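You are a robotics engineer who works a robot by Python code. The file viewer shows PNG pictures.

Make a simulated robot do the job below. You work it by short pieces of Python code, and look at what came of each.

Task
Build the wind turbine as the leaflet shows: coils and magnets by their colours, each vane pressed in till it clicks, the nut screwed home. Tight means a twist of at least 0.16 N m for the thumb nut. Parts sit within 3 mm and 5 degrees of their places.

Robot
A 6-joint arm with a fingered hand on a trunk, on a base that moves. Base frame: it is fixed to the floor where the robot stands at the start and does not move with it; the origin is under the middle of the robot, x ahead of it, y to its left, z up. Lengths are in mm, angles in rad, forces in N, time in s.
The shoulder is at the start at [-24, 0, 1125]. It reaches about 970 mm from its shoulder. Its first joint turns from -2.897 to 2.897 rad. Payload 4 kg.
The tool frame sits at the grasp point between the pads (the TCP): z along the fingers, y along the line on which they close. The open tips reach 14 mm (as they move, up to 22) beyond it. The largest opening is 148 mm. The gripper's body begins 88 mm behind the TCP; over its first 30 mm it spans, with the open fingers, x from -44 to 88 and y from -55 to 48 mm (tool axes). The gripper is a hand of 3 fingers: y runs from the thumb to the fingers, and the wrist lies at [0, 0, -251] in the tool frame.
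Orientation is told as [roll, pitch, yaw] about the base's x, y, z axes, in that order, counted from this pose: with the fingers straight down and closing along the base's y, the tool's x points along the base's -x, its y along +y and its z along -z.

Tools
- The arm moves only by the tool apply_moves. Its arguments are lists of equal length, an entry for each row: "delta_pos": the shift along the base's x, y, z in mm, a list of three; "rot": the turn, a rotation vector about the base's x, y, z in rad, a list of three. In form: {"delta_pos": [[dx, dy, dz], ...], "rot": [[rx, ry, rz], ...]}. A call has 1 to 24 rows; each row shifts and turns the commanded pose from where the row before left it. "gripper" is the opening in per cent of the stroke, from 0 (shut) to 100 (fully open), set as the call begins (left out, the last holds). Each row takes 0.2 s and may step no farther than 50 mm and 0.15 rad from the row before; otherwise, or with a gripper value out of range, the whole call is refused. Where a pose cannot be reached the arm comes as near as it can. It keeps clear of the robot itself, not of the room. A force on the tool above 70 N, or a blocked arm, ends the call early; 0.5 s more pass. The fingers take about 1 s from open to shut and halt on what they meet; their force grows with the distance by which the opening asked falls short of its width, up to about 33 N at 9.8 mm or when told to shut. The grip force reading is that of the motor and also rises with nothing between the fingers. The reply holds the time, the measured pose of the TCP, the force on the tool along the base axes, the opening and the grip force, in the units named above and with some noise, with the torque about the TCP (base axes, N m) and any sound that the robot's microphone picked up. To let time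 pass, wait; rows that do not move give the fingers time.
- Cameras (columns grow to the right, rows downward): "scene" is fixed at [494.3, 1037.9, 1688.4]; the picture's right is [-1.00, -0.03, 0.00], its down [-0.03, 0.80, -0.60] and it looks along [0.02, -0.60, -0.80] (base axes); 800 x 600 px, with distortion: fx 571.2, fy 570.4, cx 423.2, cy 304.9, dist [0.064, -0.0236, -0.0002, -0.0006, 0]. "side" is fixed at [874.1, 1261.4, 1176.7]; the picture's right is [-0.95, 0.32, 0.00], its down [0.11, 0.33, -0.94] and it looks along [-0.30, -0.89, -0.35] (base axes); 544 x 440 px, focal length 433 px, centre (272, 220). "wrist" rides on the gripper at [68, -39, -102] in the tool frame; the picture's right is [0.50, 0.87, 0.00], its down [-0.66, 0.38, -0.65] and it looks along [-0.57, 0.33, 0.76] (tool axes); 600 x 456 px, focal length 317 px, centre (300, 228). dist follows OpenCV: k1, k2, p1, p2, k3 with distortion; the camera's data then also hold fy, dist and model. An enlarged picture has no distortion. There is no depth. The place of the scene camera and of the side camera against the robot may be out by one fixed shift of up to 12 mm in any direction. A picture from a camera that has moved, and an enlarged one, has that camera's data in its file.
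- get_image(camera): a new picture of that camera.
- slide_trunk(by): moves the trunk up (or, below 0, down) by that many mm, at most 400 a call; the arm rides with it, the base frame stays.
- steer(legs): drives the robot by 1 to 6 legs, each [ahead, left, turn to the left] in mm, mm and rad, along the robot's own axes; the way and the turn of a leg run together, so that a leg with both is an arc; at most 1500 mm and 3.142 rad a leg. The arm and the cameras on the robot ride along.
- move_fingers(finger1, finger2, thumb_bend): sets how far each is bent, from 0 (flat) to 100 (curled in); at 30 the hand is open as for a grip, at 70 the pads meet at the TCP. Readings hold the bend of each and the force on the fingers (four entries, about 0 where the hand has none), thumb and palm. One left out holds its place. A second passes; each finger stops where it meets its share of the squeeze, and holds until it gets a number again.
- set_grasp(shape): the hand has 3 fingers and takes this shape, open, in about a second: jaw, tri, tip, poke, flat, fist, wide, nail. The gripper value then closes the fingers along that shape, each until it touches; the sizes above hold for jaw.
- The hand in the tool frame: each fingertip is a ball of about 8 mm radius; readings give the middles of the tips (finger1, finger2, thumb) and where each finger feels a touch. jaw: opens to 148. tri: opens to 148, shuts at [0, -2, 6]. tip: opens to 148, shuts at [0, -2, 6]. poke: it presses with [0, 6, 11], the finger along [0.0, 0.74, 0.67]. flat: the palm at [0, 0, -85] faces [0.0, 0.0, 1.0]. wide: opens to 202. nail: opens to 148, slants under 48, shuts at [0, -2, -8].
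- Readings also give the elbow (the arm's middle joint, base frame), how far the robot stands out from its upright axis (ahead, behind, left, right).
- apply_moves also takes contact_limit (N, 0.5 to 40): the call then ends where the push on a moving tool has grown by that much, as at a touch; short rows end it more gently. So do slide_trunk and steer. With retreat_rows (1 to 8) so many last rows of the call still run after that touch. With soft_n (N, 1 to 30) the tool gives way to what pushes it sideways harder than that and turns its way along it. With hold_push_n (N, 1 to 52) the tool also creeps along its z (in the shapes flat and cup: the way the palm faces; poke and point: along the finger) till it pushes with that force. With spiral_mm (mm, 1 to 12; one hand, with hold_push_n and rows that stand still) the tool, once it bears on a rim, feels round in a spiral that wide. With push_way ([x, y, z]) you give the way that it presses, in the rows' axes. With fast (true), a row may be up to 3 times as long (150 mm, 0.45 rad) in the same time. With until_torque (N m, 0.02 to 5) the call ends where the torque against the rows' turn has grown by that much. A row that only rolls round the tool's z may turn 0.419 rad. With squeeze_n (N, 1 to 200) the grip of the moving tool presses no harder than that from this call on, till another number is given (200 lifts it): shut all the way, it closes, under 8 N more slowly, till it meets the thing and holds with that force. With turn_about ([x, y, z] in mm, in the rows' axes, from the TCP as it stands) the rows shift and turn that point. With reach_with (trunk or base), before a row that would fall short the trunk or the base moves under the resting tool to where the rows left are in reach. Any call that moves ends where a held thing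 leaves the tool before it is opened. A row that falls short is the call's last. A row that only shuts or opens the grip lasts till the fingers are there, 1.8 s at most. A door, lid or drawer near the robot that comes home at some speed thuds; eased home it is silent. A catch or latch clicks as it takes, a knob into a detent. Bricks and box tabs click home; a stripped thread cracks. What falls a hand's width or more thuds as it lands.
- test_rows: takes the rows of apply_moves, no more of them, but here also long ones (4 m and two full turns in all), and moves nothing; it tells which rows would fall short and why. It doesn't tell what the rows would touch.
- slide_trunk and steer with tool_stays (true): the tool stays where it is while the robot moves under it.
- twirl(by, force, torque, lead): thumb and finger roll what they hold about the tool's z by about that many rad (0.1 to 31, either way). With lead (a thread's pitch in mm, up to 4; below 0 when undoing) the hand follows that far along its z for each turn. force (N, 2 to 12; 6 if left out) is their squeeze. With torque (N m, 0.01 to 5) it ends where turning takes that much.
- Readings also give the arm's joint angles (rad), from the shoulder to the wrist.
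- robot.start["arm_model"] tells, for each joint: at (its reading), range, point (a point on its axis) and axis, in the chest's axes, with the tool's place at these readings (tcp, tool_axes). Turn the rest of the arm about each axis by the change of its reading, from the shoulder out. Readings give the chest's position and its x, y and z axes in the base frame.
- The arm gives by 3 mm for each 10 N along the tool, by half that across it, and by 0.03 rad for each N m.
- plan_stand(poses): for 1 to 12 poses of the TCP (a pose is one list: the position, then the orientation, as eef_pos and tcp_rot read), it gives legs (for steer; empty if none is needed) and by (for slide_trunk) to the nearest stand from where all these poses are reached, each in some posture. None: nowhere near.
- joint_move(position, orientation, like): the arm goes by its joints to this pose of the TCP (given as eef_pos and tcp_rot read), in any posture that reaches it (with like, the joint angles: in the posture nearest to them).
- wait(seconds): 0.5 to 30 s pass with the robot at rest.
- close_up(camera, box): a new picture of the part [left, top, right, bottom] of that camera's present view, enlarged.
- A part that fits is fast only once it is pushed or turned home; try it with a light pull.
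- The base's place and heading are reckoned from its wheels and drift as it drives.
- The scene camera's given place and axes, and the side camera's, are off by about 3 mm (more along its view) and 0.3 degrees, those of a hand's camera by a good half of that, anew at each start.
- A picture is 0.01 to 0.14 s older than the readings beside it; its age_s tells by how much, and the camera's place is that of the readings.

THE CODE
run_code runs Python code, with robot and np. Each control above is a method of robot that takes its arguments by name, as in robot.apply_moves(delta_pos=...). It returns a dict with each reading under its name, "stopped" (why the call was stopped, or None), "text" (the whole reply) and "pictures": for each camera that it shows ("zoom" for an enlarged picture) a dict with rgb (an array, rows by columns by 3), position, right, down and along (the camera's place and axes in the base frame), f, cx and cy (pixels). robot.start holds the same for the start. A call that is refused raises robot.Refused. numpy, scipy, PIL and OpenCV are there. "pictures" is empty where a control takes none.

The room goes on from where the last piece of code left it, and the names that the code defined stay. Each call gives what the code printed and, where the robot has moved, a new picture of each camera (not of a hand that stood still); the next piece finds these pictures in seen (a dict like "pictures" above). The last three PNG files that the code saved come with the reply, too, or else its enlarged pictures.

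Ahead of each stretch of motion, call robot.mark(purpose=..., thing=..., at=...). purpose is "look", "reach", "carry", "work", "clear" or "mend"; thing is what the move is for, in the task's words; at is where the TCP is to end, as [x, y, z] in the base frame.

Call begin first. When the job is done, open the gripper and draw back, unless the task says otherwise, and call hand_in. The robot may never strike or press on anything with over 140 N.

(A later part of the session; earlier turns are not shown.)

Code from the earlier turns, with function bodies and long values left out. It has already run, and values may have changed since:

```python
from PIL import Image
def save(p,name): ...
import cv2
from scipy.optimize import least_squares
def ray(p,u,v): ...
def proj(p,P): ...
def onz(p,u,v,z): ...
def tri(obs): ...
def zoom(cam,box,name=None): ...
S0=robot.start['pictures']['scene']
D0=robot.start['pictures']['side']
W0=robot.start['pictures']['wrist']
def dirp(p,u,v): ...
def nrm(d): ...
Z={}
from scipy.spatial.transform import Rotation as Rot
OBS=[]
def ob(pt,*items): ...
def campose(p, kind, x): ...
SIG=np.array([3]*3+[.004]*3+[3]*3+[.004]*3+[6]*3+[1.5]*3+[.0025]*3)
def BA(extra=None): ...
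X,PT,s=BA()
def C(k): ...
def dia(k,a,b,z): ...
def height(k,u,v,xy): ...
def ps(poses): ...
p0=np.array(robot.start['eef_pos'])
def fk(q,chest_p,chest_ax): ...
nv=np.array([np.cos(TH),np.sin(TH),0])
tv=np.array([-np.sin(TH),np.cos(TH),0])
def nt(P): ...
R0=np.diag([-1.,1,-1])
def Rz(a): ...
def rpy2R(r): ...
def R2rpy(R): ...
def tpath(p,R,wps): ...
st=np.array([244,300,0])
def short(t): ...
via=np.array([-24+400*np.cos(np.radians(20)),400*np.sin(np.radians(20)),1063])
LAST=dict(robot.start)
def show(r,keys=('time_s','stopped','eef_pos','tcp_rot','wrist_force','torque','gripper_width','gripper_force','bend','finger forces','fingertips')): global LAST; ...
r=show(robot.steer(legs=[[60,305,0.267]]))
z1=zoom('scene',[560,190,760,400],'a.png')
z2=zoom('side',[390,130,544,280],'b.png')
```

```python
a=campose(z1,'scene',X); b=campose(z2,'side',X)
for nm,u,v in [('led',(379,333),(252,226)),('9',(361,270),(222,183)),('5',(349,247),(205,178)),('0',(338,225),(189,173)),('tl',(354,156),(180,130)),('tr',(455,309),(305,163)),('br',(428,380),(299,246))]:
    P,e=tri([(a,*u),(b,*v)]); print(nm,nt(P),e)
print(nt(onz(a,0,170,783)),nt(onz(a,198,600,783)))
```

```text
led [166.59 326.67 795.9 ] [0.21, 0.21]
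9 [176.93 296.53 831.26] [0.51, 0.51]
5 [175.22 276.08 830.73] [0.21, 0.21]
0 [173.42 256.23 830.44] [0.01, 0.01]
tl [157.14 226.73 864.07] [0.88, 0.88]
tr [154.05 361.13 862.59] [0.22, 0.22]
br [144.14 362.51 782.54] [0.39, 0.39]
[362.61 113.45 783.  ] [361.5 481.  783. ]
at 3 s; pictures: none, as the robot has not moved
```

```python
r=show(robot.steer(legs=[[148,0,0]]))
print(r['text'])
z1=zoom('scene',[500,190,700,400],'a.png'); z2=zoom('side',[350,130,504,280],'b.png')
```

```text
time_s=5.3 | stopped=None | eef_pos=[85.6, 768.5, 1062.3] | tcp_rot=[0.0, -0.001, 0.279] | wrist_force=[0.5, 0.0, 0.9] | torque=[0.02, 0.03, -0.05] | gripper_width=147.9 | gripper_force=0.0 | bend=[30.0, 30.0, 30.0] | finger forces=[0.1, 0.0, 0.0, 0.0, 0.0, 0.1] | fingertips=[[71.6, 40.8, 6.3], [-71.4, 40.7, 5.6], [-0.4, -81.8, 5.9]]
time_s: 5.3
eef_pos: [85.6, 768.5, 1062.3]
tcp_rot: [0.0, -0.001, 0.279]
wrist_force: [0.5, 0.0, 0.9]
torque: [0.02, 0.03, -0.05]
gripper_width: 147.9
gripper_force: 0.0
shape: jaw
bend: [30.0, 30.0, 30.0]
finger forces: [0.1, 0.0, 0.0, 0.0, 0.0, 0.1]
fingertips: [[71.6, 40.8, 6.3], [-71.4, 40.7, 5.6], [-0.4, -81.8, 5.9]]
joint angles: [-1.47, 0.211, 0.0, 1.957, -0.161, 0.965, -0.01]
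elbow: [160.8, 471.7, 1478.4]
trunk travel left (down, up): [-275.0, 42.0]
robot x, y, heading: [159.8, 355.9, 0.279]
stands out: [260.0, 278.0, 473.0, 260.0]
chest position: [106.1, 337.2, 1128.8]
chest axes: [[0.9529, 0.2732, -0.1319], [-0.2756, 0.9613, 0.0], [0.1268, 0.0364, 0.9913]]
at 5 s; pictures: scene, wrist, side, a.png, b.png
```

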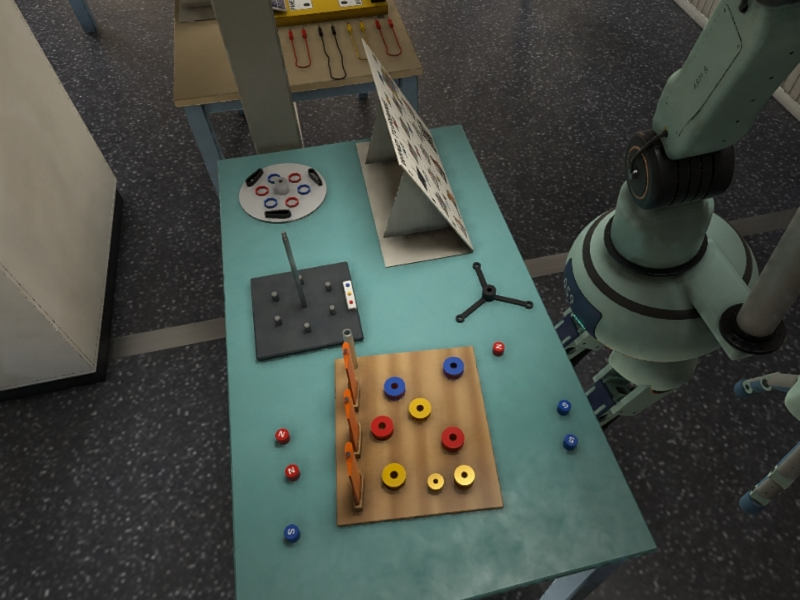

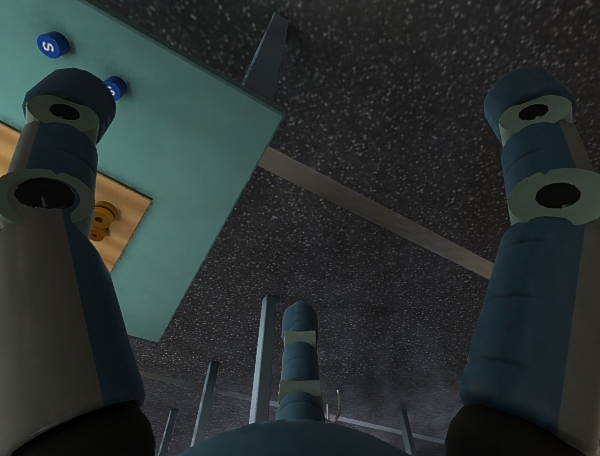

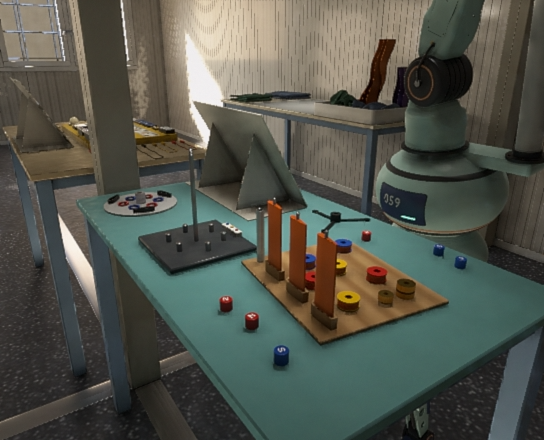

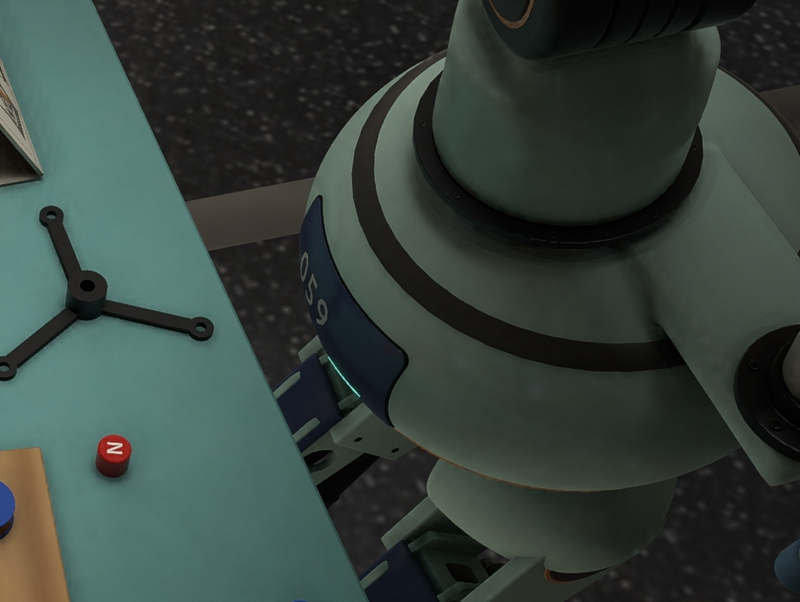

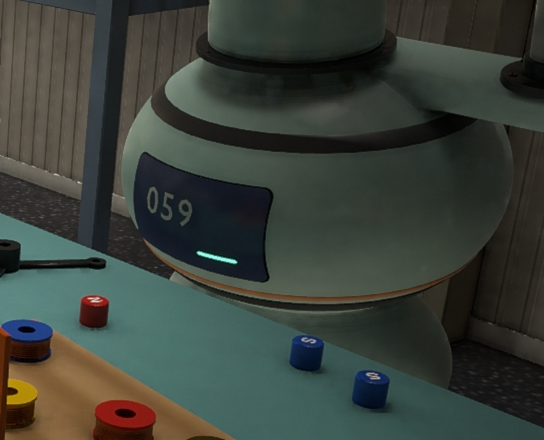

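```python
from scipy.spatial.transform import Slerp
from scipy.ndimage import gaussian_filter1d, map_coordinates, gaussian_filter
def W(n,t,z): return n*nv+t*tv+np.array([0,0,z])
def ori(beta,alpha=90,tilt=0):
    """hand down; the side at tool azimuth alpha faces world azimuth beta; the wrist leans away from it by tilt"""
    psi=beta+alpha-180; b=np.radians(beta)
    ax=np.array([np.sin(b),-np.cos(b),0])
    return Rot.from_rotvec(ax*np.radians(tilt)).as_matrix()@Rz(psi)@R0
def cur(): return np.array(LAST['eef_pos'],float), rpy2R(LAST['tcp_rot'])
def dense(wps,start=None,rnd=25):
    p,R=start if start is not None else cur()
    Ps=[p];Qs=[Rot.from_matrix(R).as_quat()]
    for q,Q in wps:
        q=np.array(q,float); Q=R if Q is None else Q
        rv=Rot.from_matrix(Q@R.T).as_rotvec(); L=max(np.linalg.norm(q-p),np.linalg.norm(rv)*333,1e-6); k=max(int(np.ceil(L)),2)
        s=np.linspace(0,1,k+1)[1:]
        Ps+=list(p+(q-p)*s[:,None]); Qs+=list((Rot.from_rotvec(rv*s[:,None])*Rot.from_matrix(R)).as_quat())
        p,R=q,Q
    Ps=np.array(Ps);Qs=np.array(Qs)
    for i in range(1,len(Qs)):
        if Qs[i]@Qs[i-1]<0: Qs[i]*=-1
    if rnd>0 and len(wps)>1:
        m=min(int(rnd*2),len(Ps)-1)
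        def sm(A):
            B=np.concatenate([2*A[0]-A[1:m+1][::-1],A,2*A[-1]-A[-m-1:-1][::-1]])
            return gaussian_filter1d(B,m/4,axis=0,truncate=4.0)[m:-m]
        Ps=sm(Ps);Qs=sm(Qs); Qs/=np.linalg.norm(Qs,axis=1,keepdims=True)
    return Ps,Qs
def rows(wps,v=45,vend=12,v0=20,start=None,rnd=25):
    Ps,Qs=dense(wps,start,rnd); Rs=Rot.from_quat(Qs)
    ds=np.maximum(np.linalg.norm(np.diff(Ps,axis=0),axis=1),(Rs[1:]*Rs[:-1].inv()).magnitude()*333)+1e-9
    s=np.r_[0,np.cumsum(ds)]; L=s[-1]
    sm=(s[1:]+s[:-1])/2; acc=14.
    vv=np.minimum(v,np.minimum(np.sqrt(min(v0,v)**2*0.3+2*acc*sm),np.sqrt(min(vend,v)**2*0.3+2*acc*0.6*(L-sm))))
    t=np.r_[0,np.cumsum(ds/vv)]; N=max(int(np.ceil(t[-1])),1)
    ts=np.linspace(0,t[-1],N+1); ii=np.interp(ts,t,np.arange(len(t)))
    P=np.stack([np.interp(ii,np.arange(len(t)),Ps[:,k]) for k in range(3)],1)
    Q=np.stack([np.interp(ii,np.arange(len(t)),Qs[:,k]) for k in range(4)],1); Rq=Rot.from_quat(Q)
    return np.diff(P,axis=0),(Rq[1:]*Rq[:-1].inv()).as_rotvec(),P,Rq
def go(wps,v=45,vend=12,rnd=25,dry=False,quiet=False,**kw):
    dp,dr,P,Rq=rows(wps,v,vend,rnd=rnd)
    n=len(dp); k=int(np.ceil(n/24)); 
    if n<=24: t=robot.test_rows(delta_pos=dp.tolist(),rot=dr.tolist())['text']
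    else:
        ii=np.unique(np.round(np.linspace(0,n,25)).astype(int))
        t=robot.test_rows(delta_pos=np.diff(P[ii],axis=0).tolist(),rot=(Rq[ii][1:]*Rq[ii][:-1].inv()).as_rotvec().tolist())['text']
    if 'every row' not in t or dry:
        print(n,'rows:',t)
        if not dry: raise RuntimeError('not in reach')
        return 'every row' in t
    for ch in np.array_split(np.arange(n),k):
        r=robot.apply_moves(delta_pos=dp[ch].tolist(),rot=dr[ch].tolist(),**kw)
        globals()['LAST']=r
        if r['stopped']: break
    if not quiet or r['stopped']: show(r)
    return r
Rg=ori(105.4,90,6); print(Rg, R2rpy(Rg))
tgt=PT['red1']+[0,0,70]
ok=go([(W(480,580,1010),None),(tgt+[0,0,40],Rg),(tgt,Rg)],dry=True)
```

```text
[[-0.96 -0.26 -0.03]
 [-0.27  0.96  0.1 ]
 [-0.    0.1  -0.99]] [0.1  0.   0.27]
14 rows: every row is in reach
fingertips at the last pose, as now bent (base frame): [[379.0, 671.0, 877.0], [516.0, 709.0, 877.0], [480.0, 572.0, 865.0]]
at 5 s; pictures: scene, wrist, side
```

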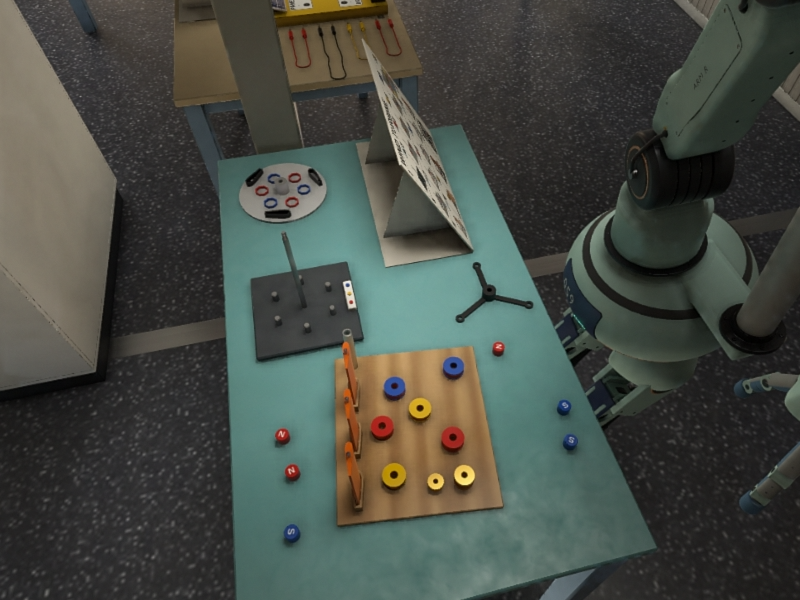

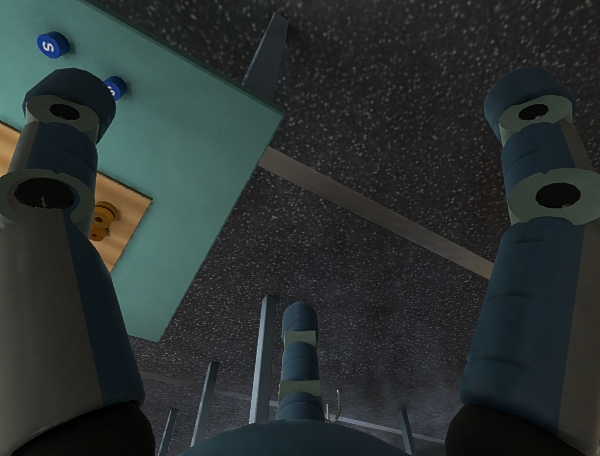

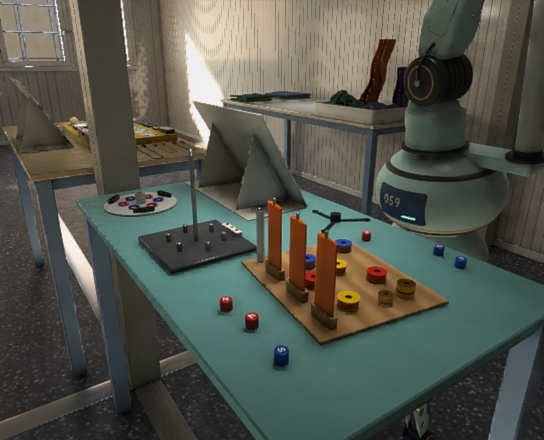

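```python
robot.mark(purpose='reach',thing='red coil',at=[459,650,822])
r=go([(W(480,580,1010),None),(tgt+[0,0,40],Rg),(tgt,Rg)],gripper=38)
print(r['text'])
Z['s_h1']=zoom('scene',[370,330,600,520],'a.png'); Z['d_h1']=zoom('side',[300,110,470,300],'b.png')
```

```text
time_s=8.4 | stopped=None | eef_pos=[458.4, 650.5, 879.6] | tcp_rot=[0.104, 0.003, 0.269] | wrist_force=[-0.6, -0.1, -0.8] | torque=[-0.01, -0.01, -0.01] | gripper_width=56.9 | gripper_force=0.0 | bend=[55.0, 55.0, 54.0] | finger forces=[0.0, 0.0, 0.1, 0.0, 0.0, 0.0] | fingertips=[[30.8, 17.4, 5.9], [-30.8, 17.9, 5.8], [-0.8, -36.2, 5.9]]
   >> ["joints allow a turn about the tool's z of: [4.189, -1.745]"]
time_s: 8.4
eef_pos: [458.4, 650.5, 879.6]
tcp_rot: [0.104, 0.003, 0.269]
wrist_force: [-0.6, -0.1, -0.8]
torque: [-0.01, -0.01, -0.01]
gripper_width: 56.9
gripper_force: 0.0
shape: jaw
bend: [55.0, 55.0, 54.0]
finger forces: [0.0, 0.0, 0.1, 0.0, 0.0, 0.0]
fingertips: [[30.8, 17.4, 5.9], [-30.8, 17.9, 5.8], [-0.8, -36.2, 5.9]]
joint angles: [-0.429, 0.466, 0.0, 2.073, 0.096, 0.443, -1.222]
elbow: [328.3, 486.7, 1415.6]
joints allow a turn about the tool's z of: [4.189, -1.745]
trunk travel left (down, up): [-275.0, 42.0]
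robot x, y, heading: [160.1, 355.9, 0.279]
stands out: [437.0, 278.0, 335.0, 260.0]
chest position: [107.5, 336.8, 1130.0]
chest axes: [[0.9528, 0.2732, -0.1323], [-0.2756, 0.9613, 0.0], [0.1271, 0.0364, 0.9912]]
at 8 s; pictures: scene, wrist, side, a.png, b.png
```

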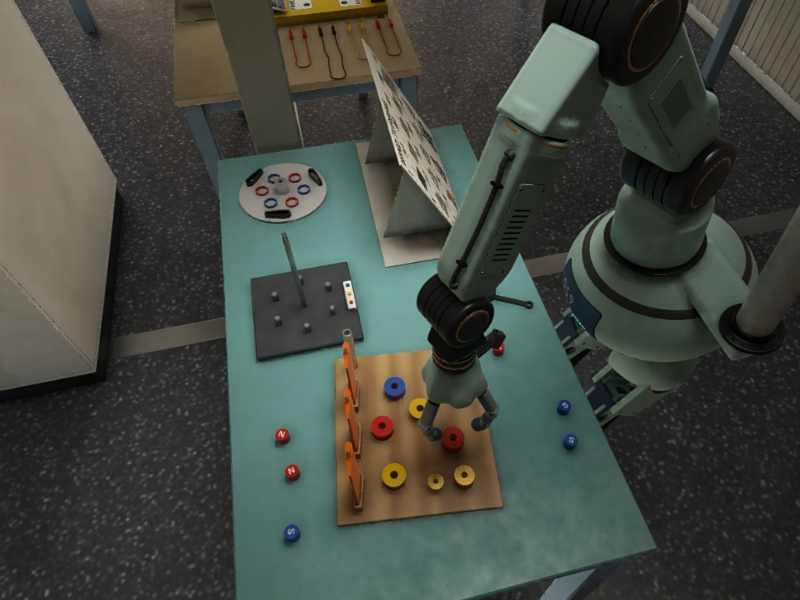

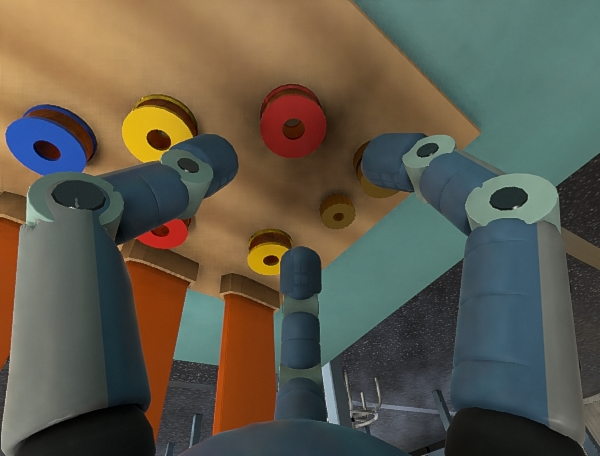

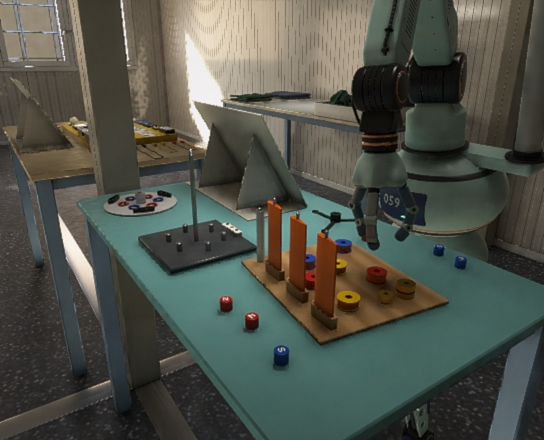

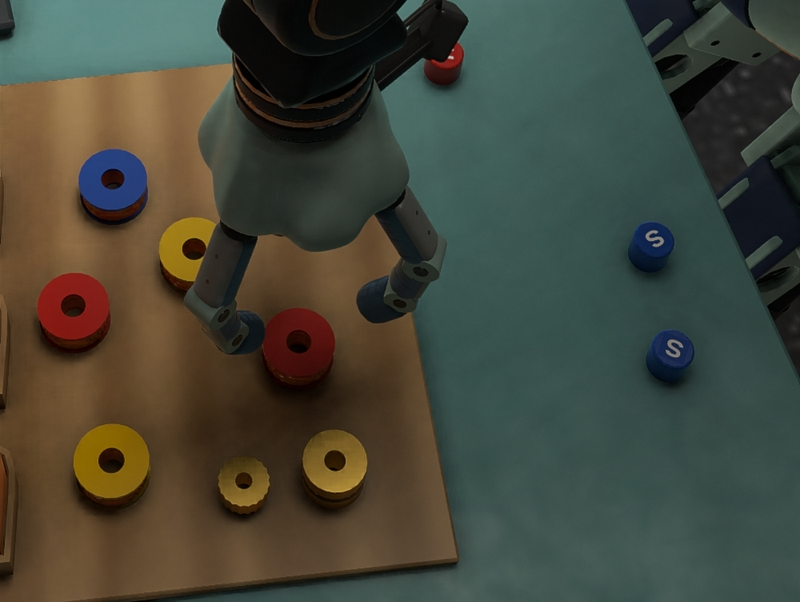

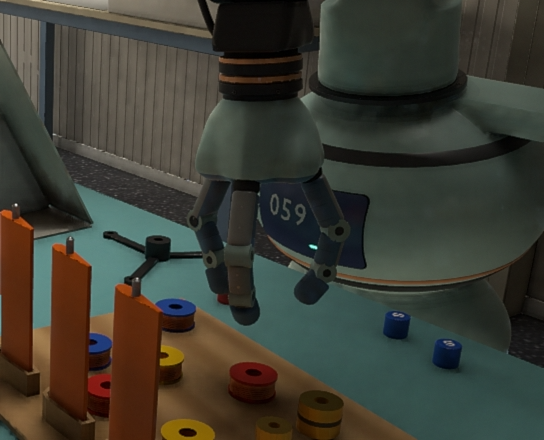

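```python
def wpic():
    return robot.get_image(camera='wrist')['pictures']['wrist']
def bzoom(cam,full,P,rad,name=None,minw=None):
    """enlarged picture around 3D point P (as seen by raw camera dict full)"""
    uv=proj(full,P)[0]; Hh,Ww=full['rgb'].shape[:2]
    d=(np.array(P)-full['position'])@full['along']; hw=max(rad*full['f']/d*Ww/Hh,Ww/12); hh=hw*Hh/Ww
    l=np.clip(uv[0]-hw,0,max(Ww-2*hw,0)); t=np.clip(uv[1]-hh,0,max(Hh-2*hh,0))
    return zoom(cam,[l,t,min(l+2*hw,Ww),min(t+2*hh,Hh)],name)
def basis(n):
    n=np.array(n,float)/np.linalg.norm(n); a=np.cross(n,[1,0,0] if abs(n[0])<.9 else [0,1,0]); a/=np.linalg.norm(a); return a,np.cross(n,a),n
def edges(p,P,Nn,win,sig=1.0,w=(1,1,1)):
    """P: 3D points, Nn: 3D outward steps; returns edge pixels, image normals, strength"""
    img=gaussian_filter(p['rgb'].astype(float),(sig,sig,0))
    uv=proj(p,P); T=np.gradient(uv,axis=0); nn=np.stack([T[:,1],-T[:,0]],1); nn/=np.linalg.norm(nn,axis=1,keepdims=True)+1e-9
    s=np.arange(-win,win+.01,.5); pts=uv[:,None]+nn[:,None]*s[None,:,None]
    prof=np.stack([map_coordinates(img[...,k],[pts[...,1]-.5,pts[...,0]-.5],order=1,mode='nearest') for k in range(3)],-1)
    g=np.linalg.norm(np.gradient(prof,axis=1)*w,axis=-1); g2=g*np.exp(-.5*(s/(win*.9))**2); i=np.clip(g2.argmax(1),1,len(s)-2); k=np.arange(len(i))
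    a,b,c=g[k,i-1],g[k,i],g[k,i+1]; off=np.clip(.5*(a-c)/(a-2*b+c-1e-9),-1,1)*.5
    e=uv+nn*(s[i]+off)[:,None]; Hh,Ww=img.shape[:2]
    ok=(e[:,0]>2)&(e[:,0]<Ww-2)&(e[:,1]>2)&(e[:,1]<Hh-2)
    return e,nn,b*ok
def fitcirc(p,c,rs,n=(0,0,1),wins=(14,7,4,3),free_r=True,free_z=False,arc=None,draw=None,thr=1.2):
    a,b,n=basis(n); c=np.array(c,float); rs=list(np.atleast_1d(rs).astype(float)); ang=np.linspace(0,2*np.pi,120,endpoint=False)
    U=np.cos(ang)[:,None]*a+np.sin(ang)[:,None]*b
    for win in wins:
        E=[edges(p,c+r*U,U,win) for r in rs]
        def unpack(v): return c+v[0]*a+v[1]*b+(v[2]*n if free_z else 0), [r+(v[3+i] if free_r else 0) for i,r in enumerate(rs)]
        def f(v):
            cc,rr=unpack(v); out=[]
            for r,(e,nn,g) in zip(rr,E):
                m=(g>thr)*(1 if arc is None else arc(U)); out.append(((proj(p,cc+r*U)-e)*nn).sum(1)*m)
            return np.r_[np.concatenate(out),v*1e-3,(v[3:]*3 if win>5 else v[3:]*.1)]
        s=least_squares(f,np.zeros(3+len(rs)),loss='cauchy',f_scale=max(win/5,.6)); res=f(s.x)[:120*len(rs)]; c,rs=unpack(s.x)
    inl=float(np.mean((np.abs(res)<1)&(res!=0)))
    if draw is not None:
        for r in rs:
            for u,v in proj(p,c+r*U)[::2]: cv2.circle(draw,(int(u),int(v)),1,(0,255,0),-1)
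    return c,rs,inl
def mosaic(ims,name,cols=3,size=(400,304)):
    ims=[cv2.resize(np.asarray(i).astype(np.uint8),size,interpolation=cv2.INTER_AREA) for i in ims]
    while len(ims)%cols: ims.append(np.zeros_like(ims[0]))
    Image.fromarray(np.vstack([np.hstack(ims[i:i+cols]) for i in range(0,len(ims),cols)])).save(name)
w=wpic(); wc=campose(w,'wrist',X); p,R=cur()
guess=dict(red1=(293,129),yel1=(158,140),blu2=(47,151),yel2=(270,260),nut=(339,216))
ims=[];V1={}
for n,uv in guess.items():
    P=onz(wc,*uv,PT[n][2]); z=bzoom('wrist',w,P,28); zc=campose(z,'wrist',X); d=z['rgb'].copy()
    c,rs,inl=fitcirc(zc,P,[12.7,4.2] if n=='nut' else [18.8,6.4],draw=d); ims.append(d); V1[n]=(z,*proj(zc,c)[0])
    print(n,c,c-PT[n],np.round(rs,2),inl)
mosaic(ims,'a.png')
def totool(P,p=None,R=None):
    if p is None: p,R=cur()
    return (np.array(P)-p)@R
def onplane(pic,u,v,P0,N):
    o,d=ray(pic,u,v); return o+d*((P0-o)@N)/(d@N)
for uv in [(78,195),(187,165)]: print(totool(onplane(w,*uv,p+R@[10,0,0],R[:,0])))
print(totool(w['position']),R.T@w['along'])
```

```text
red1 [457.83 652.63 808.93] [-1.17  2.97  0.  ] [18.73  6.48] 0.9208333333333333
yel1 [513.71 601.95 808.89] [-1.2   3.35  0.  ] [18.75  6.48] 0.8166666666666667
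blu2 [559.92 561.33 808.85] [-1.26  3.53  0.  ] [18.75  6.48] 0.8916666666666667
yel2 [550.22 718.3  808.97] [-1.6  2.8  0. ] [18.74  6.47] 0.8416666666666667
nut [484.58 725.69 806.82] [-1.38  3.    0.  ] [12.59  4.24] 0.7125
[ 10.   -60.37 -47.19]
[ 10.   -44.28 -20.46]
[  66.88  -38.86 -102.39] [-0.57  0.33  0.76]
at 8 s; pictures: a.png
```

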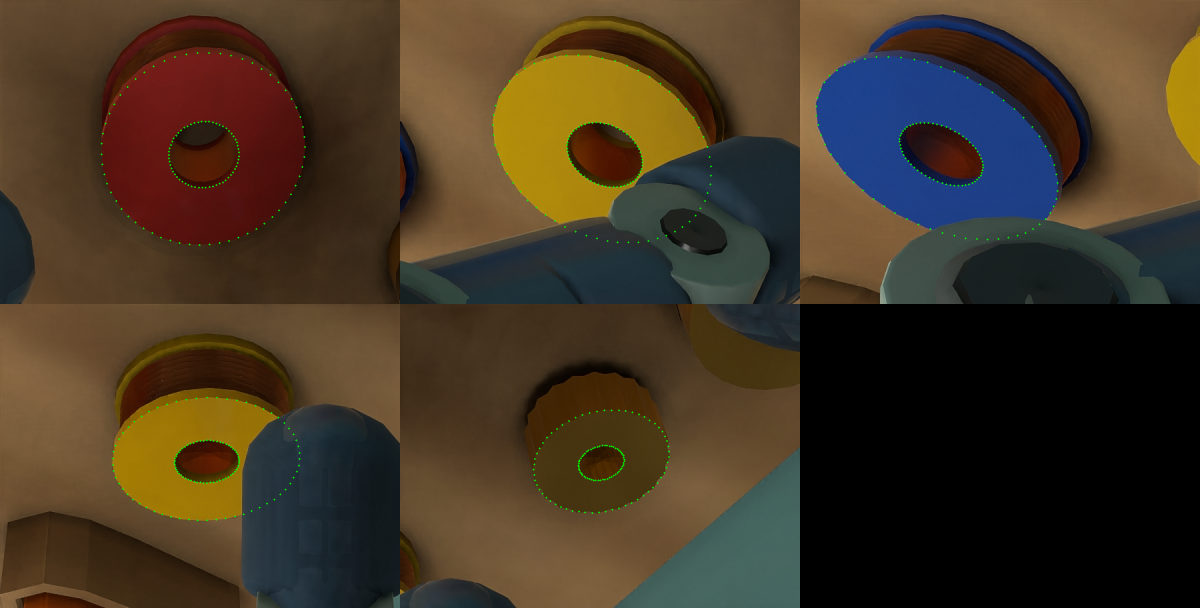

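```python
p0R=rpy2R(robot.start['tcp_rot'])
for uv in [(45,192),(64,112)]: print(totool(onplane(W0,*uv,p0+p0R@[10,0,0],p0R[:,0]),p0,p0R))
print(seen['wrist']['position'],w['position'],totool(seen['wrist']['position']))
# observations carry the stand they were taken from (wrist only); world = odometry frame of the latest stand
STAND=1
OBS=[o if len(o)==6 else o+(0,) for o in OBS]
for n,(z,u,v) in V1.items(): OBS.append((n,'wrist',z,u,v,1))
OBS.append(('mS3','scene',Z['s_mag'],365,467,0))
GROUPS=[['pBR','pR','pFR','pFL','pL','pBL'],['red1','red2','yel1','yel2','blu1','blu2'],['mN1','mN2','mN3','mS1','mS2','mS3'],['sp1','sp2','sp3'],['v1','v2','v3'],['bc1','bc2']]
PIV=np.array([160,356,0.])
def drift(q,d):
    Rr=Rot.from_rotvec([0,0,d[2]]).as_matrix(); q=dict(q)
    q['position']=Rr@(q['position']-PIV)+PIV+[d[0],d[1],0]
    for k in('right','down','along'): q[k]=Rr@q[k]
    return q
def BA(verbose=True):
    global X,DR
    names=sorted(set(o[0] for o in OBS)); idx={n:i for i,n in enumerate(names)}
    P0=np.array([PT[n] for n in names]); nd=3*STAND
    pics={}; 
    for o in OBS:
        if o[1]=='wrist': pics.setdefault(tuple(o[2]['position']),len(pics))
    npc=6*len(pics); sp=np.tile([.25,.25,.25,.0006,.0006,.0006],len(pics))
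    sig=np.r_[SIG*np.r_[np.ones(12),[1.5]*3,np.ones(6)],np.tile([6,6,.01],STAND),sp]
    def f(v):
        x=v[:21]; d=np.vstack([v[21:21+nd].reshape(-1,3),np.zeros(3)]); e=v[21+nd:21+nd+npc].reshape(-1,6); P=v[21+nd+npc:].reshape(-1,3); r=[v[:21+nd+npc]/sig]
        cache={}
        for n,k,p,u,w,st in OBS:
            key=(k,tuple(p['position']))
            if key not in cache:
                if k=='wrist':
                    xx=x.copy(); xx[15:21]+=e[pics[key[1]]]; q=drift(campose(p,k,xx),d[st])
                else: q=drift(campose(p,k,x),d[0])
                cache[key]=q
            q=dict(p); q.update({a:cache[key][a] for a in('position','right','down','along')})
            r.append((proj(q,P[idx[n]])[0]-[u,w])/0.8)
        for g in GROUPS:
            zz=np.array([P[idx[n],2] for n in g]); r.append((zz-zz.mean())/0.1)
        return np.concatenate(r)
    s=least_squares(f,np.r_[X,np.zeros(nd+npc),P0.ravel()],x_scale=np.r_[sig,np.ones(P0.size)],loss='soft_l1',max_nfev=12)
    X=s.x[:21]; DR=np.vstack([s.x[21:21+nd].reshape(-1,3),np.zeros(3)])
    for n in names: PT[n]=s.x[21+nd+npc:].reshape(-1,3)[idx[n]].copy()
    if verbose: print('cost',round(s.cost,1),'wrist',X[15:18],X[18:]*57.3,'drift',DR[:-1]*[1,1,57.3], 'per-pic',np.abs(s.x[21+nd:21+nd+npc].reshape(-1,6)).max(0)*[1,1,1,57.3,57.3,57.3])
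def cal(p,kind):
    q=campose(p,kind,X); return q if kind=='wrist' else drift(q,DR[0])
BA()
for n in ['red1','red2','pR','pL','shaft','hub','bc1']: print(n,PT[n],nt(PT[n]))
```

```text
[ 10.   -65.6  -50.16]
[ 10.   -76.26 -22.55]
[407.3 585.3 977.6] [407.3 585.3 977.6] [  66.88  -38.86 -102.39]
cost 31.3 wrist [-2.77 -0.63 -1.02] [ 0.18 -0.1   0.04] drift [[-0.46  3.36  0.02]] per-pic [0.08 0.01 0.04 0.   0.01 0.  ]
red1 [459.02 649.75 808.91] [614.65 505.06 808.91]
red2 [577.12 633.27 808.89] [724.17 457.9  808.89]
pR [764.42 323.03 816.48] [822.66 109.16 816.48]
pL [732.94 438.05 816.5 ] [822.75 228.41 816.5 ]
shaft [ 749.22  380.02 1002.84] [ 823.09  168.13 1002.84]
hub [851.68  46.55 820.03] [ 833.62 -180.57  820.03]
bc1 [421.34 458.49 788.87] [527.68 330.59 788.87]
at 8 s; pictures: none, as the robot has not moved
```

```python
import time
def gn(f,v,scale,it=6):
    for k in range(it):
        r=f(v); wt=1/np.sqrt(np.sqrt(1+(r/1.5)**2)) if k>1 else np.ones_like(r)
        J=np.stack([(f(v+np.eye(len(v))[i]*scale[i]*1e-3)-r)/1e-3 for i in range(len(v))],1) if k<3 else J
        d=np.linalg.lstsq(J*wt[:,None],-r*wt,rcond=None)[0]; v=v+d*scale
    class S: pass
    s=S(); s.x=v; s.fun=f(v); s.cost=.5*(s.fun**2).sum(); return s
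def BA(verbose=True):
    global X,DR,RES
    names=sorted(set(o[0] for o in OBS)); idx={n:i for i,n in enumerate(names)}
    P0=np.array([PT[n] for n in names]); nd=3*STAND
    pics={}; 
    for o in OBS:
        if o[1]=='wrist': pics.setdefault(tuple(o[2]['position']),len(pics))
    npc=6*len(pics); sp=np.tile([.25,.25,.25,.0006,.0006,.0006],len(pics))
    sig=np.r_[SIG*np.r_[np.ones(12),[1.5]*3,np.ones(6)],np.tile([6,6,.01],STAND),sp]
    grp={}
    for o in OBS: grp.setdefault((o[1],tuple(o[2]['position']),o[5]),[]).append(o)
    G=[(k,os[0][2],np.array([idx[o[0]] for o in os]),np.array([[(o[3]-o[2]['cx'])/o[2]['f'],(o[4]-o[2]['cy'])/o[2]['f']] for o in os]),np.array([o[2]['f'] for o in os])) for k,os in grp.items()]
    def f(v):
        x=v[:21]; d=np.vstack([v[21:21+nd].reshape(-1,3),np.zeros(3)]); e=v[21+nd:21+nd+npc].reshape(-1,6); P=v[21+nd+npc:].reshape(-1,3); r=[v[:21+nd+npc]/sig]
        for (k,pos,st),p,ii,xy,ff in G:
            if k=='wrist':
                xx=x.copy(); xx[15:21]+=e[pics[pos]]; q=drift(campose(p,k,xx),d[st])
            else: q=drift(campose(p,k,x),d[0])
            Q=(P[ii]-q['position'])@np.stack([q['right'],q['down'],q['along']],1)
            r.append(((Q[:,:2]/Q[:,2:]-xy)*ff[:,None]/0.8).ravel())
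        for g in GROUPS:
            zz=np.array([P[idx[n],2] for n in g]); r.append((zz-zz.mean())/0.1)
        return np.concatenate(r)
    s=gn(f,np.r_[X,np.zeros(nd+npc),P0.ravel()],np.r_[sig,np.ones(P0.size)])
    X=s.x[:21]; DR=np.vstack([s.x[21:21+nd].reshape(-1,3),np.zeros(3)]); RES=s.fun
    for n in names: PT[n]=s.x[21+nd+npc:].reshape(-1,3)[idx[n]].copy()
    if verbose: print('cost',round(s.cost,1),'wrist',X[15:18],X[18:]*57.3,'drift',DR[:-1]*[1,1,57.3], 'per-pic',np.abs(s.x[21+nd:21+nd+npc].reshape(-1,6)).max(0)*[1,1,1,57.3,57.3,57.3])
t0=time.time(); BA(); print(time.time()-t0)
for n in ['red1','red2','pR','pL','shaft','hub','bc1']: print(n,PT[n],nt(PT[n]))
```

```text
cost 27.5 wrist [-0.09 -0.05  0.1 ] [ 0.14 -0.03  0.02] drift [[-1.07  2.06  0.11]] per-pic [0.   0.01 0.02 0.01 0.   0.  ]
0.26060914993286133
red1 [457.81 653.01 808.33] [614.34 508.53 808.33]
red2 [576.18 636.86 808.33] [724.21 461.62 808.33]
pR [764.44 326.67 815.91] [823.65 112.66 815.91]
pL [732.64 441.77 815.93] [823.45 232.07 815.93]
shaft [ 749.12  383.61 1002.51] [ 823.94  171.63 1002.51]
hub [852.44  50.02 819.46] [ 835.27 -177.42  819.46]
bc1 [420.57 461.49 788.28] [527.73 333.69 788.28]
at 8 s; pictures: none, as the robot has not moved
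```

```python
def CZ(k): return cal(Z[k],{'s':'scene','d':'side','w':'wrist'}[k[0]])
for nm,k,uvs in [('v3','s_mag',[(592,111),(598,247),(578,145),(609,145)]),('v2','s_board',[(54,293),(61,430),(40,325),(73,325)]),('v1','s_board',[(48,79),(53,204),(34,110),(66,110)])]:
    print(nm,nt(PT[nm]),[nt(onz(CZ(k),*uv,928.7)) for uv in uvs])
print('block',[nt(onz(CZ('s_base'),*uv,808.5)) for uv in [(588,166),(627,160),(657,301),(615,307)]])
print('holder',[nt(onz(CZ('s_mag'),*uv,806)) for uv in [(615,375),(650,372),(655,262),(640,227)]])
Sc=cal(S0,'scene'); Dc=cal(D0,'side')
zz1,zz2,zz3=[zoom('scene',b) for b in ([350,30,483,130],[360,95,493,195],[370,160,503,260])]
for nm,a,b in [('leaf top near',(400,165),(262,113)),('leaf top far',(361,39),(194,101)),('leaf bot near',(473,250),(307,206)),('support rear',(383,236),(238,206)),('support top',(404,170),(254,120))]:
    P,e=tri([(Sc,*a),(Dc,*b)]); print(nm,nt(P),e)
for uv in [(356,143),(386,267),(473,251)]: print('leaf base',nt(onz(Sc,*uv,784)))
print('post',nt(onz(Sc,251,153,783)),nt(onz(Sc,301,147,783)))
```

```text
v3 [781.05 552.54 941.46] [array([778.22, 530.91, 928.7 ]), array([783.8 , 579.82, 928.7 ]), array([784.91, 542.22, 928.7 ]), array([774.4 , 544.73, 928.7 ])]
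v2 [770.16 469.13 941.45] [array([767.98, 446.62, 928.7 ]), array([773.32, 495.9 , 928.7 ]), array([774.24, 457.25, 928.7 ]), array([763.73, 459.76, 928.7 ])]
v1 [759.82 385.28 941.49] [array([757.15, 362.68, 928.7 ]), array([763.13, 412.98, 928.7 ]), array([763.81, 374.24, 928.7 ]), array([753.02, 376.82, 928.7 ])]
block [array([741.63, 138.48, 808.5 ]), array([726.65, 139.03, 808.5 ]), array([726.38, 208.23, 808.5 ]), array([741.91, 207.34, 808.5 ])]
holder [array([790.74, 582.84, 806.  ]), array([777.59, 584.81, 806.  ]), array([768.47, 543.17, 806.  ]), array([771.83, 527.9 , 806.  ])]
leaf top near [ 609.76  108.39 1052.  ] [0.22, 0.22]
leaf top far [ 602.49 -307.56 1048.31] [4.24, 4.24]
leaf bot near [458.31  99.35 788.01] [0.12, 0.12]
support rear [638.63  28.73 802.36] [1.01, 1.01]
support top [ 606.94   84.23 1028.22] [9.89, 9.89]
leaf base [ 641.78 -320.08  784.  ]
leaf base [647.88  99.38 784.  ]
leaf base [457.89  98.56 784.  ]
post [ 899.42 -340.7   783.  ] [ 777.57 -336.73  783.  ]
at 8 s; pictures: 246_zoom.png, 247_zoom.png, 248_zoom.png
```

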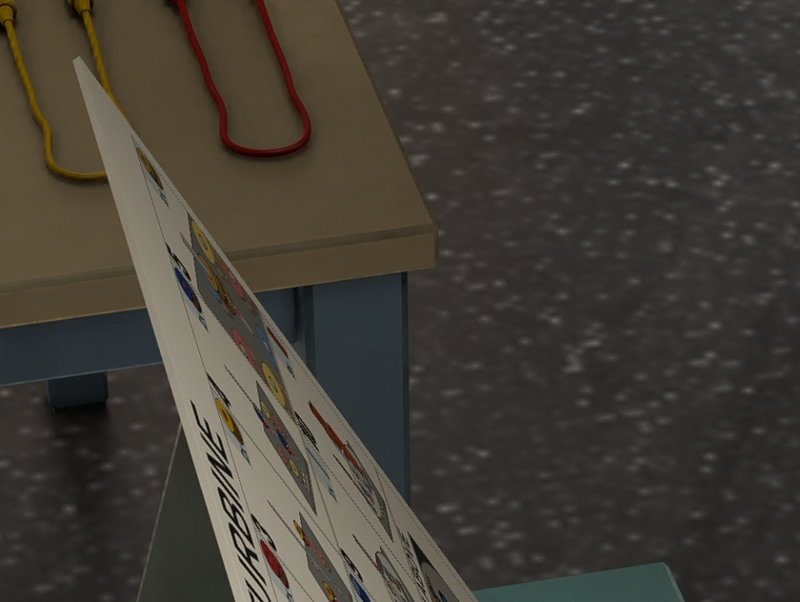

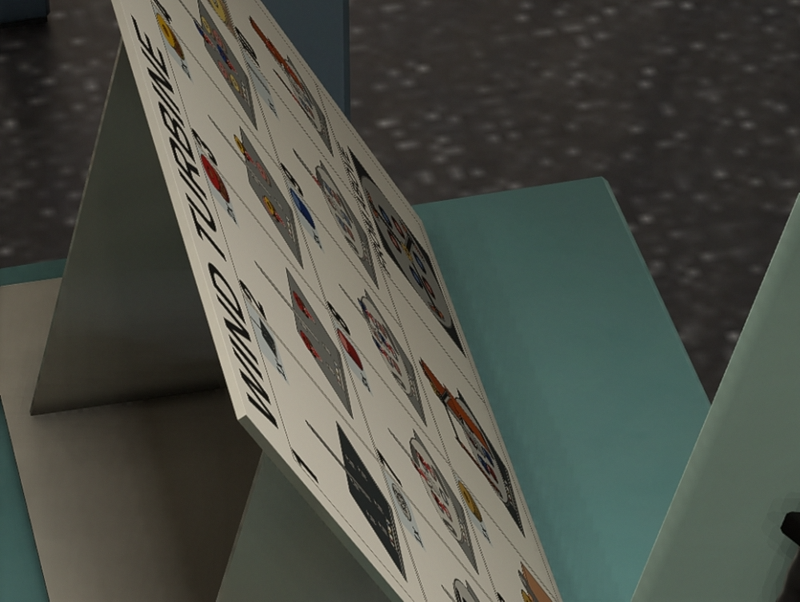

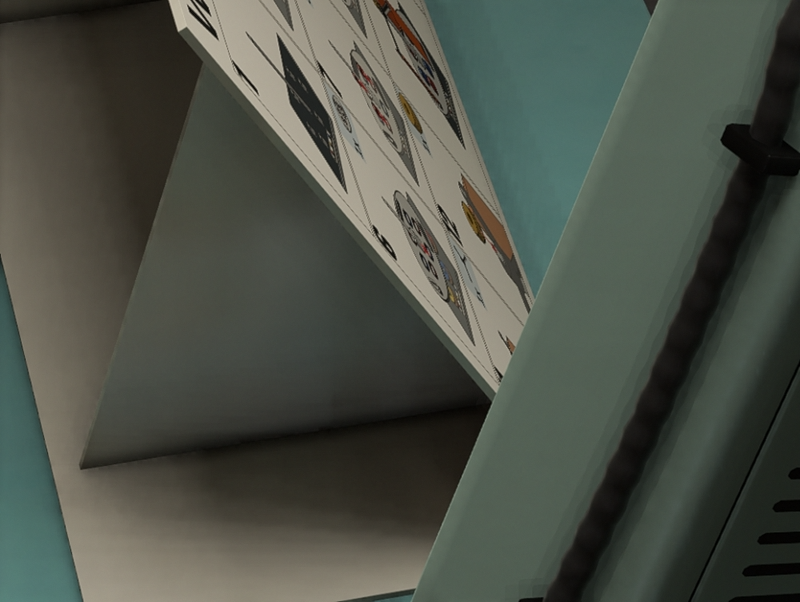

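```python
def sd_cyl(c,r,z0,z1):
    c=np.array(c[:2],float)
    def f(P):
        a=np.linalg.norm(P[:,:2]-c,axis=1)-r; b=np.abs(P[:,2]-(z0+z1)/2)-(z1-z0)/2
        return np.minimum(np.maximum(a,b),0)+np.hypot(np.maximum(a,0),np.maximum(b,0))
    return f
def sd_box(c,Rm,h):
    def f(P):
        q=np.abs((P-c)@Rm)-h; return np.linalg.norm(np.maximum(q,0),axis=1)+np.minimum(q.max(1),0)
    return f
RT=Rz(15.35); ZT=782.4; ZB=788.3; ZP=797.6
OB={}
OB['table']=sd_box(W(668,200,ZT-20),RT,[306,535,20])
OB['board']=sd_box(W(672,465,ZB-3),Rz(8.1),[127,150,3])
OB['base']=sd_box(np.r_[PT['shaft'][:2],ZP-7],RT,[99,99,7])
OB['block']=sd_box(W(734,172,805),RT,[8.5,36,7.5])
OB['shaft']=sd_cyl(PT['shaft'],5,790,1003)
for n in ['pBR','pR','pFR','pFL','pL','pBL']: OB[n]=sd_cyl(PT[n],6,790,816)
for n in ['red1','red2','yel1','yel2','blu1','blu2']: OB[n]=sd_cyl(PT[n],19,ZB,ZB+20)
for n in ['mN1','mN2','mN3','mS1','mS2','mS3']: OB[n]=sd_cyl(PT[n],11,ZT,ZT+20)
OB['brg']=sd_cyl(PT['brg'],16,ZB,ZB+26); OB['nut']=sd_cyl(PT['nut'],13,ZB,ZB+18); OB['tube']=sd_cyl(PT['tube'],8,ZB,901)
def sd_vane(xy,ang,z0):
    d=np.array([np.cos(np.radians(ang)),np.sin(np.radians(ang)),0]); c=np.r_[xy[:2],z0+70]+3*d
    f1=sd_box(c,Rz(ang),[25.5,5.5,70]); f2=sd_cyl(xy,3,z0,z0+153)
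    return lambda P: np.minimum(f1(P),f2(P))
for n in ['v1','v2','v3']:
    OB[n]=sd_vane(PT[n],98.1,ZB); OB[n+'h']=sd_box(np.r_[PT[n][:2],ZB+9]+3*Rz(98.1)[:,0],Rz(98.1),[30,10,9])
OB['sp']=sd_cyl(PT['sp'],14,ZT,ZT+22)
la=np.arctan2(1052-786,610-458)
OB['leaf']=sd_box(W(534,-108,919),RT@Rot.from_euler('y',-la).as_matrix(),[156,218,4])
OB['leafback']=sd_box(W(600,-110,905),RT,[42,170,122])
OB['post']=sd_box(W(838,-400,1200),RT,[65,62,1200])
OB['disc']=sd_cyl(PT['hub'],99,ZT,ZT+7); OB['hub']=sd_cyl(PT['hub'],14,ZT,ZT+37)
def finger_pts(rt,zt=6):
    j2=np.array([np.interp(rt,[8,36,82],[57,60.4,65.6]),np.interp(rt,[8,36,82],[-45,-47.2,-50.2])]); tip=np.array([rt,zt])
    d=np.linalg.norm(tip-j2); a=(30.5**2-28**2+d*d)/(2*d); h=np.sqrt(max(30.5**2-a*a,0)); u=(tip-j2)/d
    j3=j2+u*a+np.array([u[1],-u[0]])*h
    j3=j3 if rt<30 else np.array([np.interp(rt,[30,36,82],[j3[0],44.3,76.3]),np.interp(rt,[30,36,82],[j3[1],-20.5,-22.5])])
    if rt<30: j3=np.array([np.interp(rt,[8,36],[30,44.3]),np.interp(rt,[8,36],[-15,-20.5])])
    out=[]
    for A,B,r0,r1,k in [((40,-87),j2,11,12.5,6),(j2,j3,12.5,10.5,5),(j3,tip,10.5,8.5,6)]:
        for s in np.linspace(0,1,k): out.append([*(np.array(A)*(1-s)+np.array(B)*s),r0+(r1-r0)*s])
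    return np.array(out)
def hand(rt,held=None):
    S=[];nm=[]
    for az,r,name in zip((30,150,270),np.broadcast_to(rt,3),('f1','f2','th')):
        for a,z,rr in finger_pts(r): S.append([a*np.cos(np.radians(az)),a*np.sin(np.radians(az)),z,rr]); nm.append(name)
    for z in (-89,-101,-113,-125,-132):
        for x in np.linspace(-40,40,9):
            for y in np.linspace(-44,44,9):
                if abs(x)==40 or abs(y)==44 or z==-89: S.append([x,y,z,4]); nm.append('body')
    for z in (-145,-160,-175): S.append([0,0,z,36]); nm.append('flange')
    for z in (-205,-225): S.append([0,0,z,46]); nm.append('housing')
    S.append([0,0,-251,62]); nm.append('wrist')
    for s in np.linspace(0,1,5): S.append([*(np.array([72,-41,-110])*(1-s)+np.array([30,-17,-160])*s),23-8*s]); nm.append('cam')
    if held is not None:
        for h in held: S.append(list(h)); nm.append('held')
    return np.array(S),np.array(nm)
def shoulder(): return np.array(LAST['chest position'])+30*np.array(LAST['chest axes'][0])
def forearm(p,R):
    w=p-251*R[:,2]; s=shoulder(); d=np.linalg.norm(w-s); u=(w-s)/d; up=np.array([0,0,1.])-u*u[2]; up/=np.linalg.norm(up)
    a=(376**2-348**2+d*d)/(2*d); e=s+u*min(a,376)+up*np.sqrt(max(376**2-a*a,0))
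    return np.array([w+(e-w)*k for k in np.linspace(.1,1,10)]+[s+(e-s)*k for k in np.linspace(.2,.9,8)]),d
def clear(poses,rt,held=None,skip=(),top=4,pr=True):
    S,nm=hand(rt,held); best={}; dm=[]
    for p,R in poses:
        fa,d=forearm(p,R); dm.append(d)
        P=np.vstack([S[:,:3]@R.T+p,fa]); rr=np.r_[S[:,3],np.full(len(fa),50.)]; names=np.r_[nm,['arm']*len(fa)]
        for k,f in OB.items():
            if k in skip: continue
            dd=f(P)-rr; i=dd.argmin()
            if k not in best or dd[i]<best[k][0]: best[k]=(round(float(dd[i]),1),str(names[i]),np.round(nt(p)).astype(int).tolist())
    b=sorted(best.items(),key=lambda kv:kv[1][0])[:top]
    if pr: print('clear',b,'reach',round(min(dm)),round(max(dm)))
    return b
def clearpath(wps,rt,held=None,skip=(),start=None,rnd=25,top=4,pr=True):
    Ps,Qs=dense(wps,start,rnd); ii=np.unique(np.r_[np.arange(0,len(Ps),6),len(Ps)-1])
    return clear([(Ps[i],Rot.from_quat(Qs[i]).as_matrix()) for i in ii],rt,held,skip,top,pr)
def ring(c,r,z0,z1,R,p,rs=4):
    """spheres on a held upright cylinder (world c), in the tool frame of pose p,R"""
    out=[]
    for z in np.linspace(z0+rs,z1-rs,max(2,int((z1-z0)/12))):
        for a in np.linspace(0,2*np.pi,max(6,int(r/1.5)),endpoint=False):
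            out.append([*((np.array([c[0]+(r-rs)*np.cos(a),c[1]+(r-rs)*np.sin(a),z])-p)@R),rs])
    return out
def tcp_for(c,z,R,off=(0,0,6)): return np.r_[c[:2],z]-R@np.array(off,float)
g=tcp_for(PT['red1'],ZB+14.5,Rg); print(g)
clearpath([(g,Rg)],36,skip=['red1'])
for peg,beta,alpha,tilt in [('pR',105.4,90,6),('pL',285.4,90,10),('pL',285.4,210,10)]:
    Rp=ori(beta,alpha,tilt); print(peg,alpha,beta+alpha-180); clear([(tcp_for(PT[peg],ZP+14.5,Rp),Rp)],31,skip=['base'])
for beta in (0,8,15,25):
  for alpha in (90,195,210):
    Rp=ori(beta,alpha,10); print(beta,alpha,end=' '); clear([(tcp_for(PT['red2'],ZB+15,Rp)+[0,0,dz],Rp) for dz in (0,30,60,90)],33,skip=['red2','board'],top=2)
```

```text
[457.98 652.41 808.77]
clear [('board', (2.2, 'th', [614, 508, 809])), ('table', (8.1, 'th', [614, 508, 809])), ('yel1', (17.9, 'th', [614, 508, 809])), ('nut', (25.4, 'f2', [614, 508, 809]))] reach 433 439
pR 90 15.400000000000006
clear [('pFR', (10.1, 'f1', [824, 112, 818])), ('pBR', (10.8, 'f2', [824, 112, 818])), ('shaft', (16.1, 'body', [824, 112, 818])), ('pR', (16.3, 'th', [824, 112, 818]))] reach 640 640
pL 90 195.39999999999998
clear [('pBL', (11.2, 'f1', [823, 233, 818])), ('pFL', (11.4, 'f2', [823, 233, 818])), ('table', (15.8, 'th', [823, 233, 818])), ('pL', (16.0, 'th', [823, 233, 818]))] reach 604 604
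pL 210 315.4
clear [('tube', (6.9, 'cam', [823, 233, 818])), ('pBL', (11.2, 'f2', [823, 233, 818])), ('pFL', (11.4, 'th', [823, 233, 818])), ('table', (15.8, 'f1', [823, 233, 818]))] reach 604 604
0 90 clear [('v2', (1.0, 'f1', [723, 462, 809])), ('v2h', (6.0, 'f1', [723, 462, 809]))] reach 492 496
0 195 clear [('v2', (-11.6, 'f2', [723, 462, 869])), ('v2h', (0.2, 'f2', [723, 462, 809]))] reach 492 496
0 210 clear [('v2', (1.0, 'f2', [723, 462, 809])), ('v2h', (6.0, 'f2', [723, 462, 809]))] reach 492 496
8 90 clear [('yel1', (6.1, 'th', [723, 462, 809])), ('table', (6.7, 'th', [723, 462, 809]))] reach 488 493
8 195 clear [('v2', (-6.0, 'f2', [723, 462, 869])), ('v2h', (3.2, 'f2', [723, 462, 809]))] reach 488 493
8 210 clear [('v2', (1.3, 'body', [723, 462, 809])), ('yel1', (6.1, 'f1', [723, 462, 809]))] reach 488 493
15 90 clear [('v1', (0.5, 'f2', [723, 462, 869])), ('yel1', (2.9, 'th', [723, 462, 809]))] reach 486 491
15 195 clear [('v2', (0.1, 'f2', [723, 462, 809])), ('v2h', (6.2, 'f2', [723, 462, 809]))] reach 486 491
15 210 clear [('v2', (0.0, 'body', [723, 462, 809])), ('v1', (0.5, 'th', [723, 462, 869]))] reach 486 491
25 90 clear [('v1', (-7.6, 'f2', [723, 461, 869])), ('yel1', (0.5, 'th', [723, 461, 809]))] reach 484 489
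25 195 clear [('v2', (1.0, 'body', [723, 461, 809])), ('v1', (4.3, 'th', [723, 461, 869]))] reach 484 489
25 210 clear [('v1', (-7.6, 'th', [723, 461, 869])), ('v2', (-7.3, 'body', [723, 461, 809]))] reach 484 489
at 8 s; pictures: none, as the robot has not moved
```

```python
def grip(val=0,sq=None,n=1):
    kw={} if sq is None else dict(squeeze_n=sq)
    return show(robot.apply_moves(delta_pos=[[0,0,0]]*n,rot=[[0,0,0]]*n,gripper=val,**kw))
g=tcp_for(PT['red1'],ZB+15,Rg)
r=go([(g,Rg)],v=30,vend=6)
r=grip(0,14)
```

```text
time_s=9.9 | stopped=None | eef_pos=[458.7, 652.0, 808.0] | tcp_rot=[0.104, 0.003, 0.269] | wrist_force=[-0.6, 0.4, 0.6] | torque=[-0.01, -0.02, 0.01] | gripper_width=56.9 | gripper_force=0.1 | bend=[55.0, 55.0, 54.0] | finger forces=[0.0, 0.1, 0.1, 0.0, 0.1, 0.0] | fingertips=[[30.8, 17.4, 5.9], [-30.8, 17.9, 5.8], [-0.8, -36.2, 5.9]]
   >> ["joints allow a turn about the tool's z of: [4.189, -1.745]"]
time_s=11.6 | stopped=None | eef_pos=[458.8, 652.1, 807.6] | tcp_rot=[0.104, 0.002, 0.269] | wrist_force=[0.5, -0.3, 0.1] | torque=[-0.01, 0.0, 0.03] | gripper_width=35.1 | gripper_force=14.4 | bend=[62.0, 62.0, 60.0] | finger forces=[11.5, 11.9, 0.0, 0.0, 11.6, 0.1] | fingertips=[[19.5, 11.2, 5.4], [-19.8, 10.9, 5.3], [0.2, -24.8, 5.6]]
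   >> ['mean force: [-0.16, 0.0, 0.17]', 'touch: [[14.2, 8.8, 5.4], [-16.3, 7.9, 5.5], [-1.2, -20.3, 5.8]]', "joints allow a turn about the tool's z of: [4.189, -1.745]"]
at 12 s; pictures: scene, wrist, side
```

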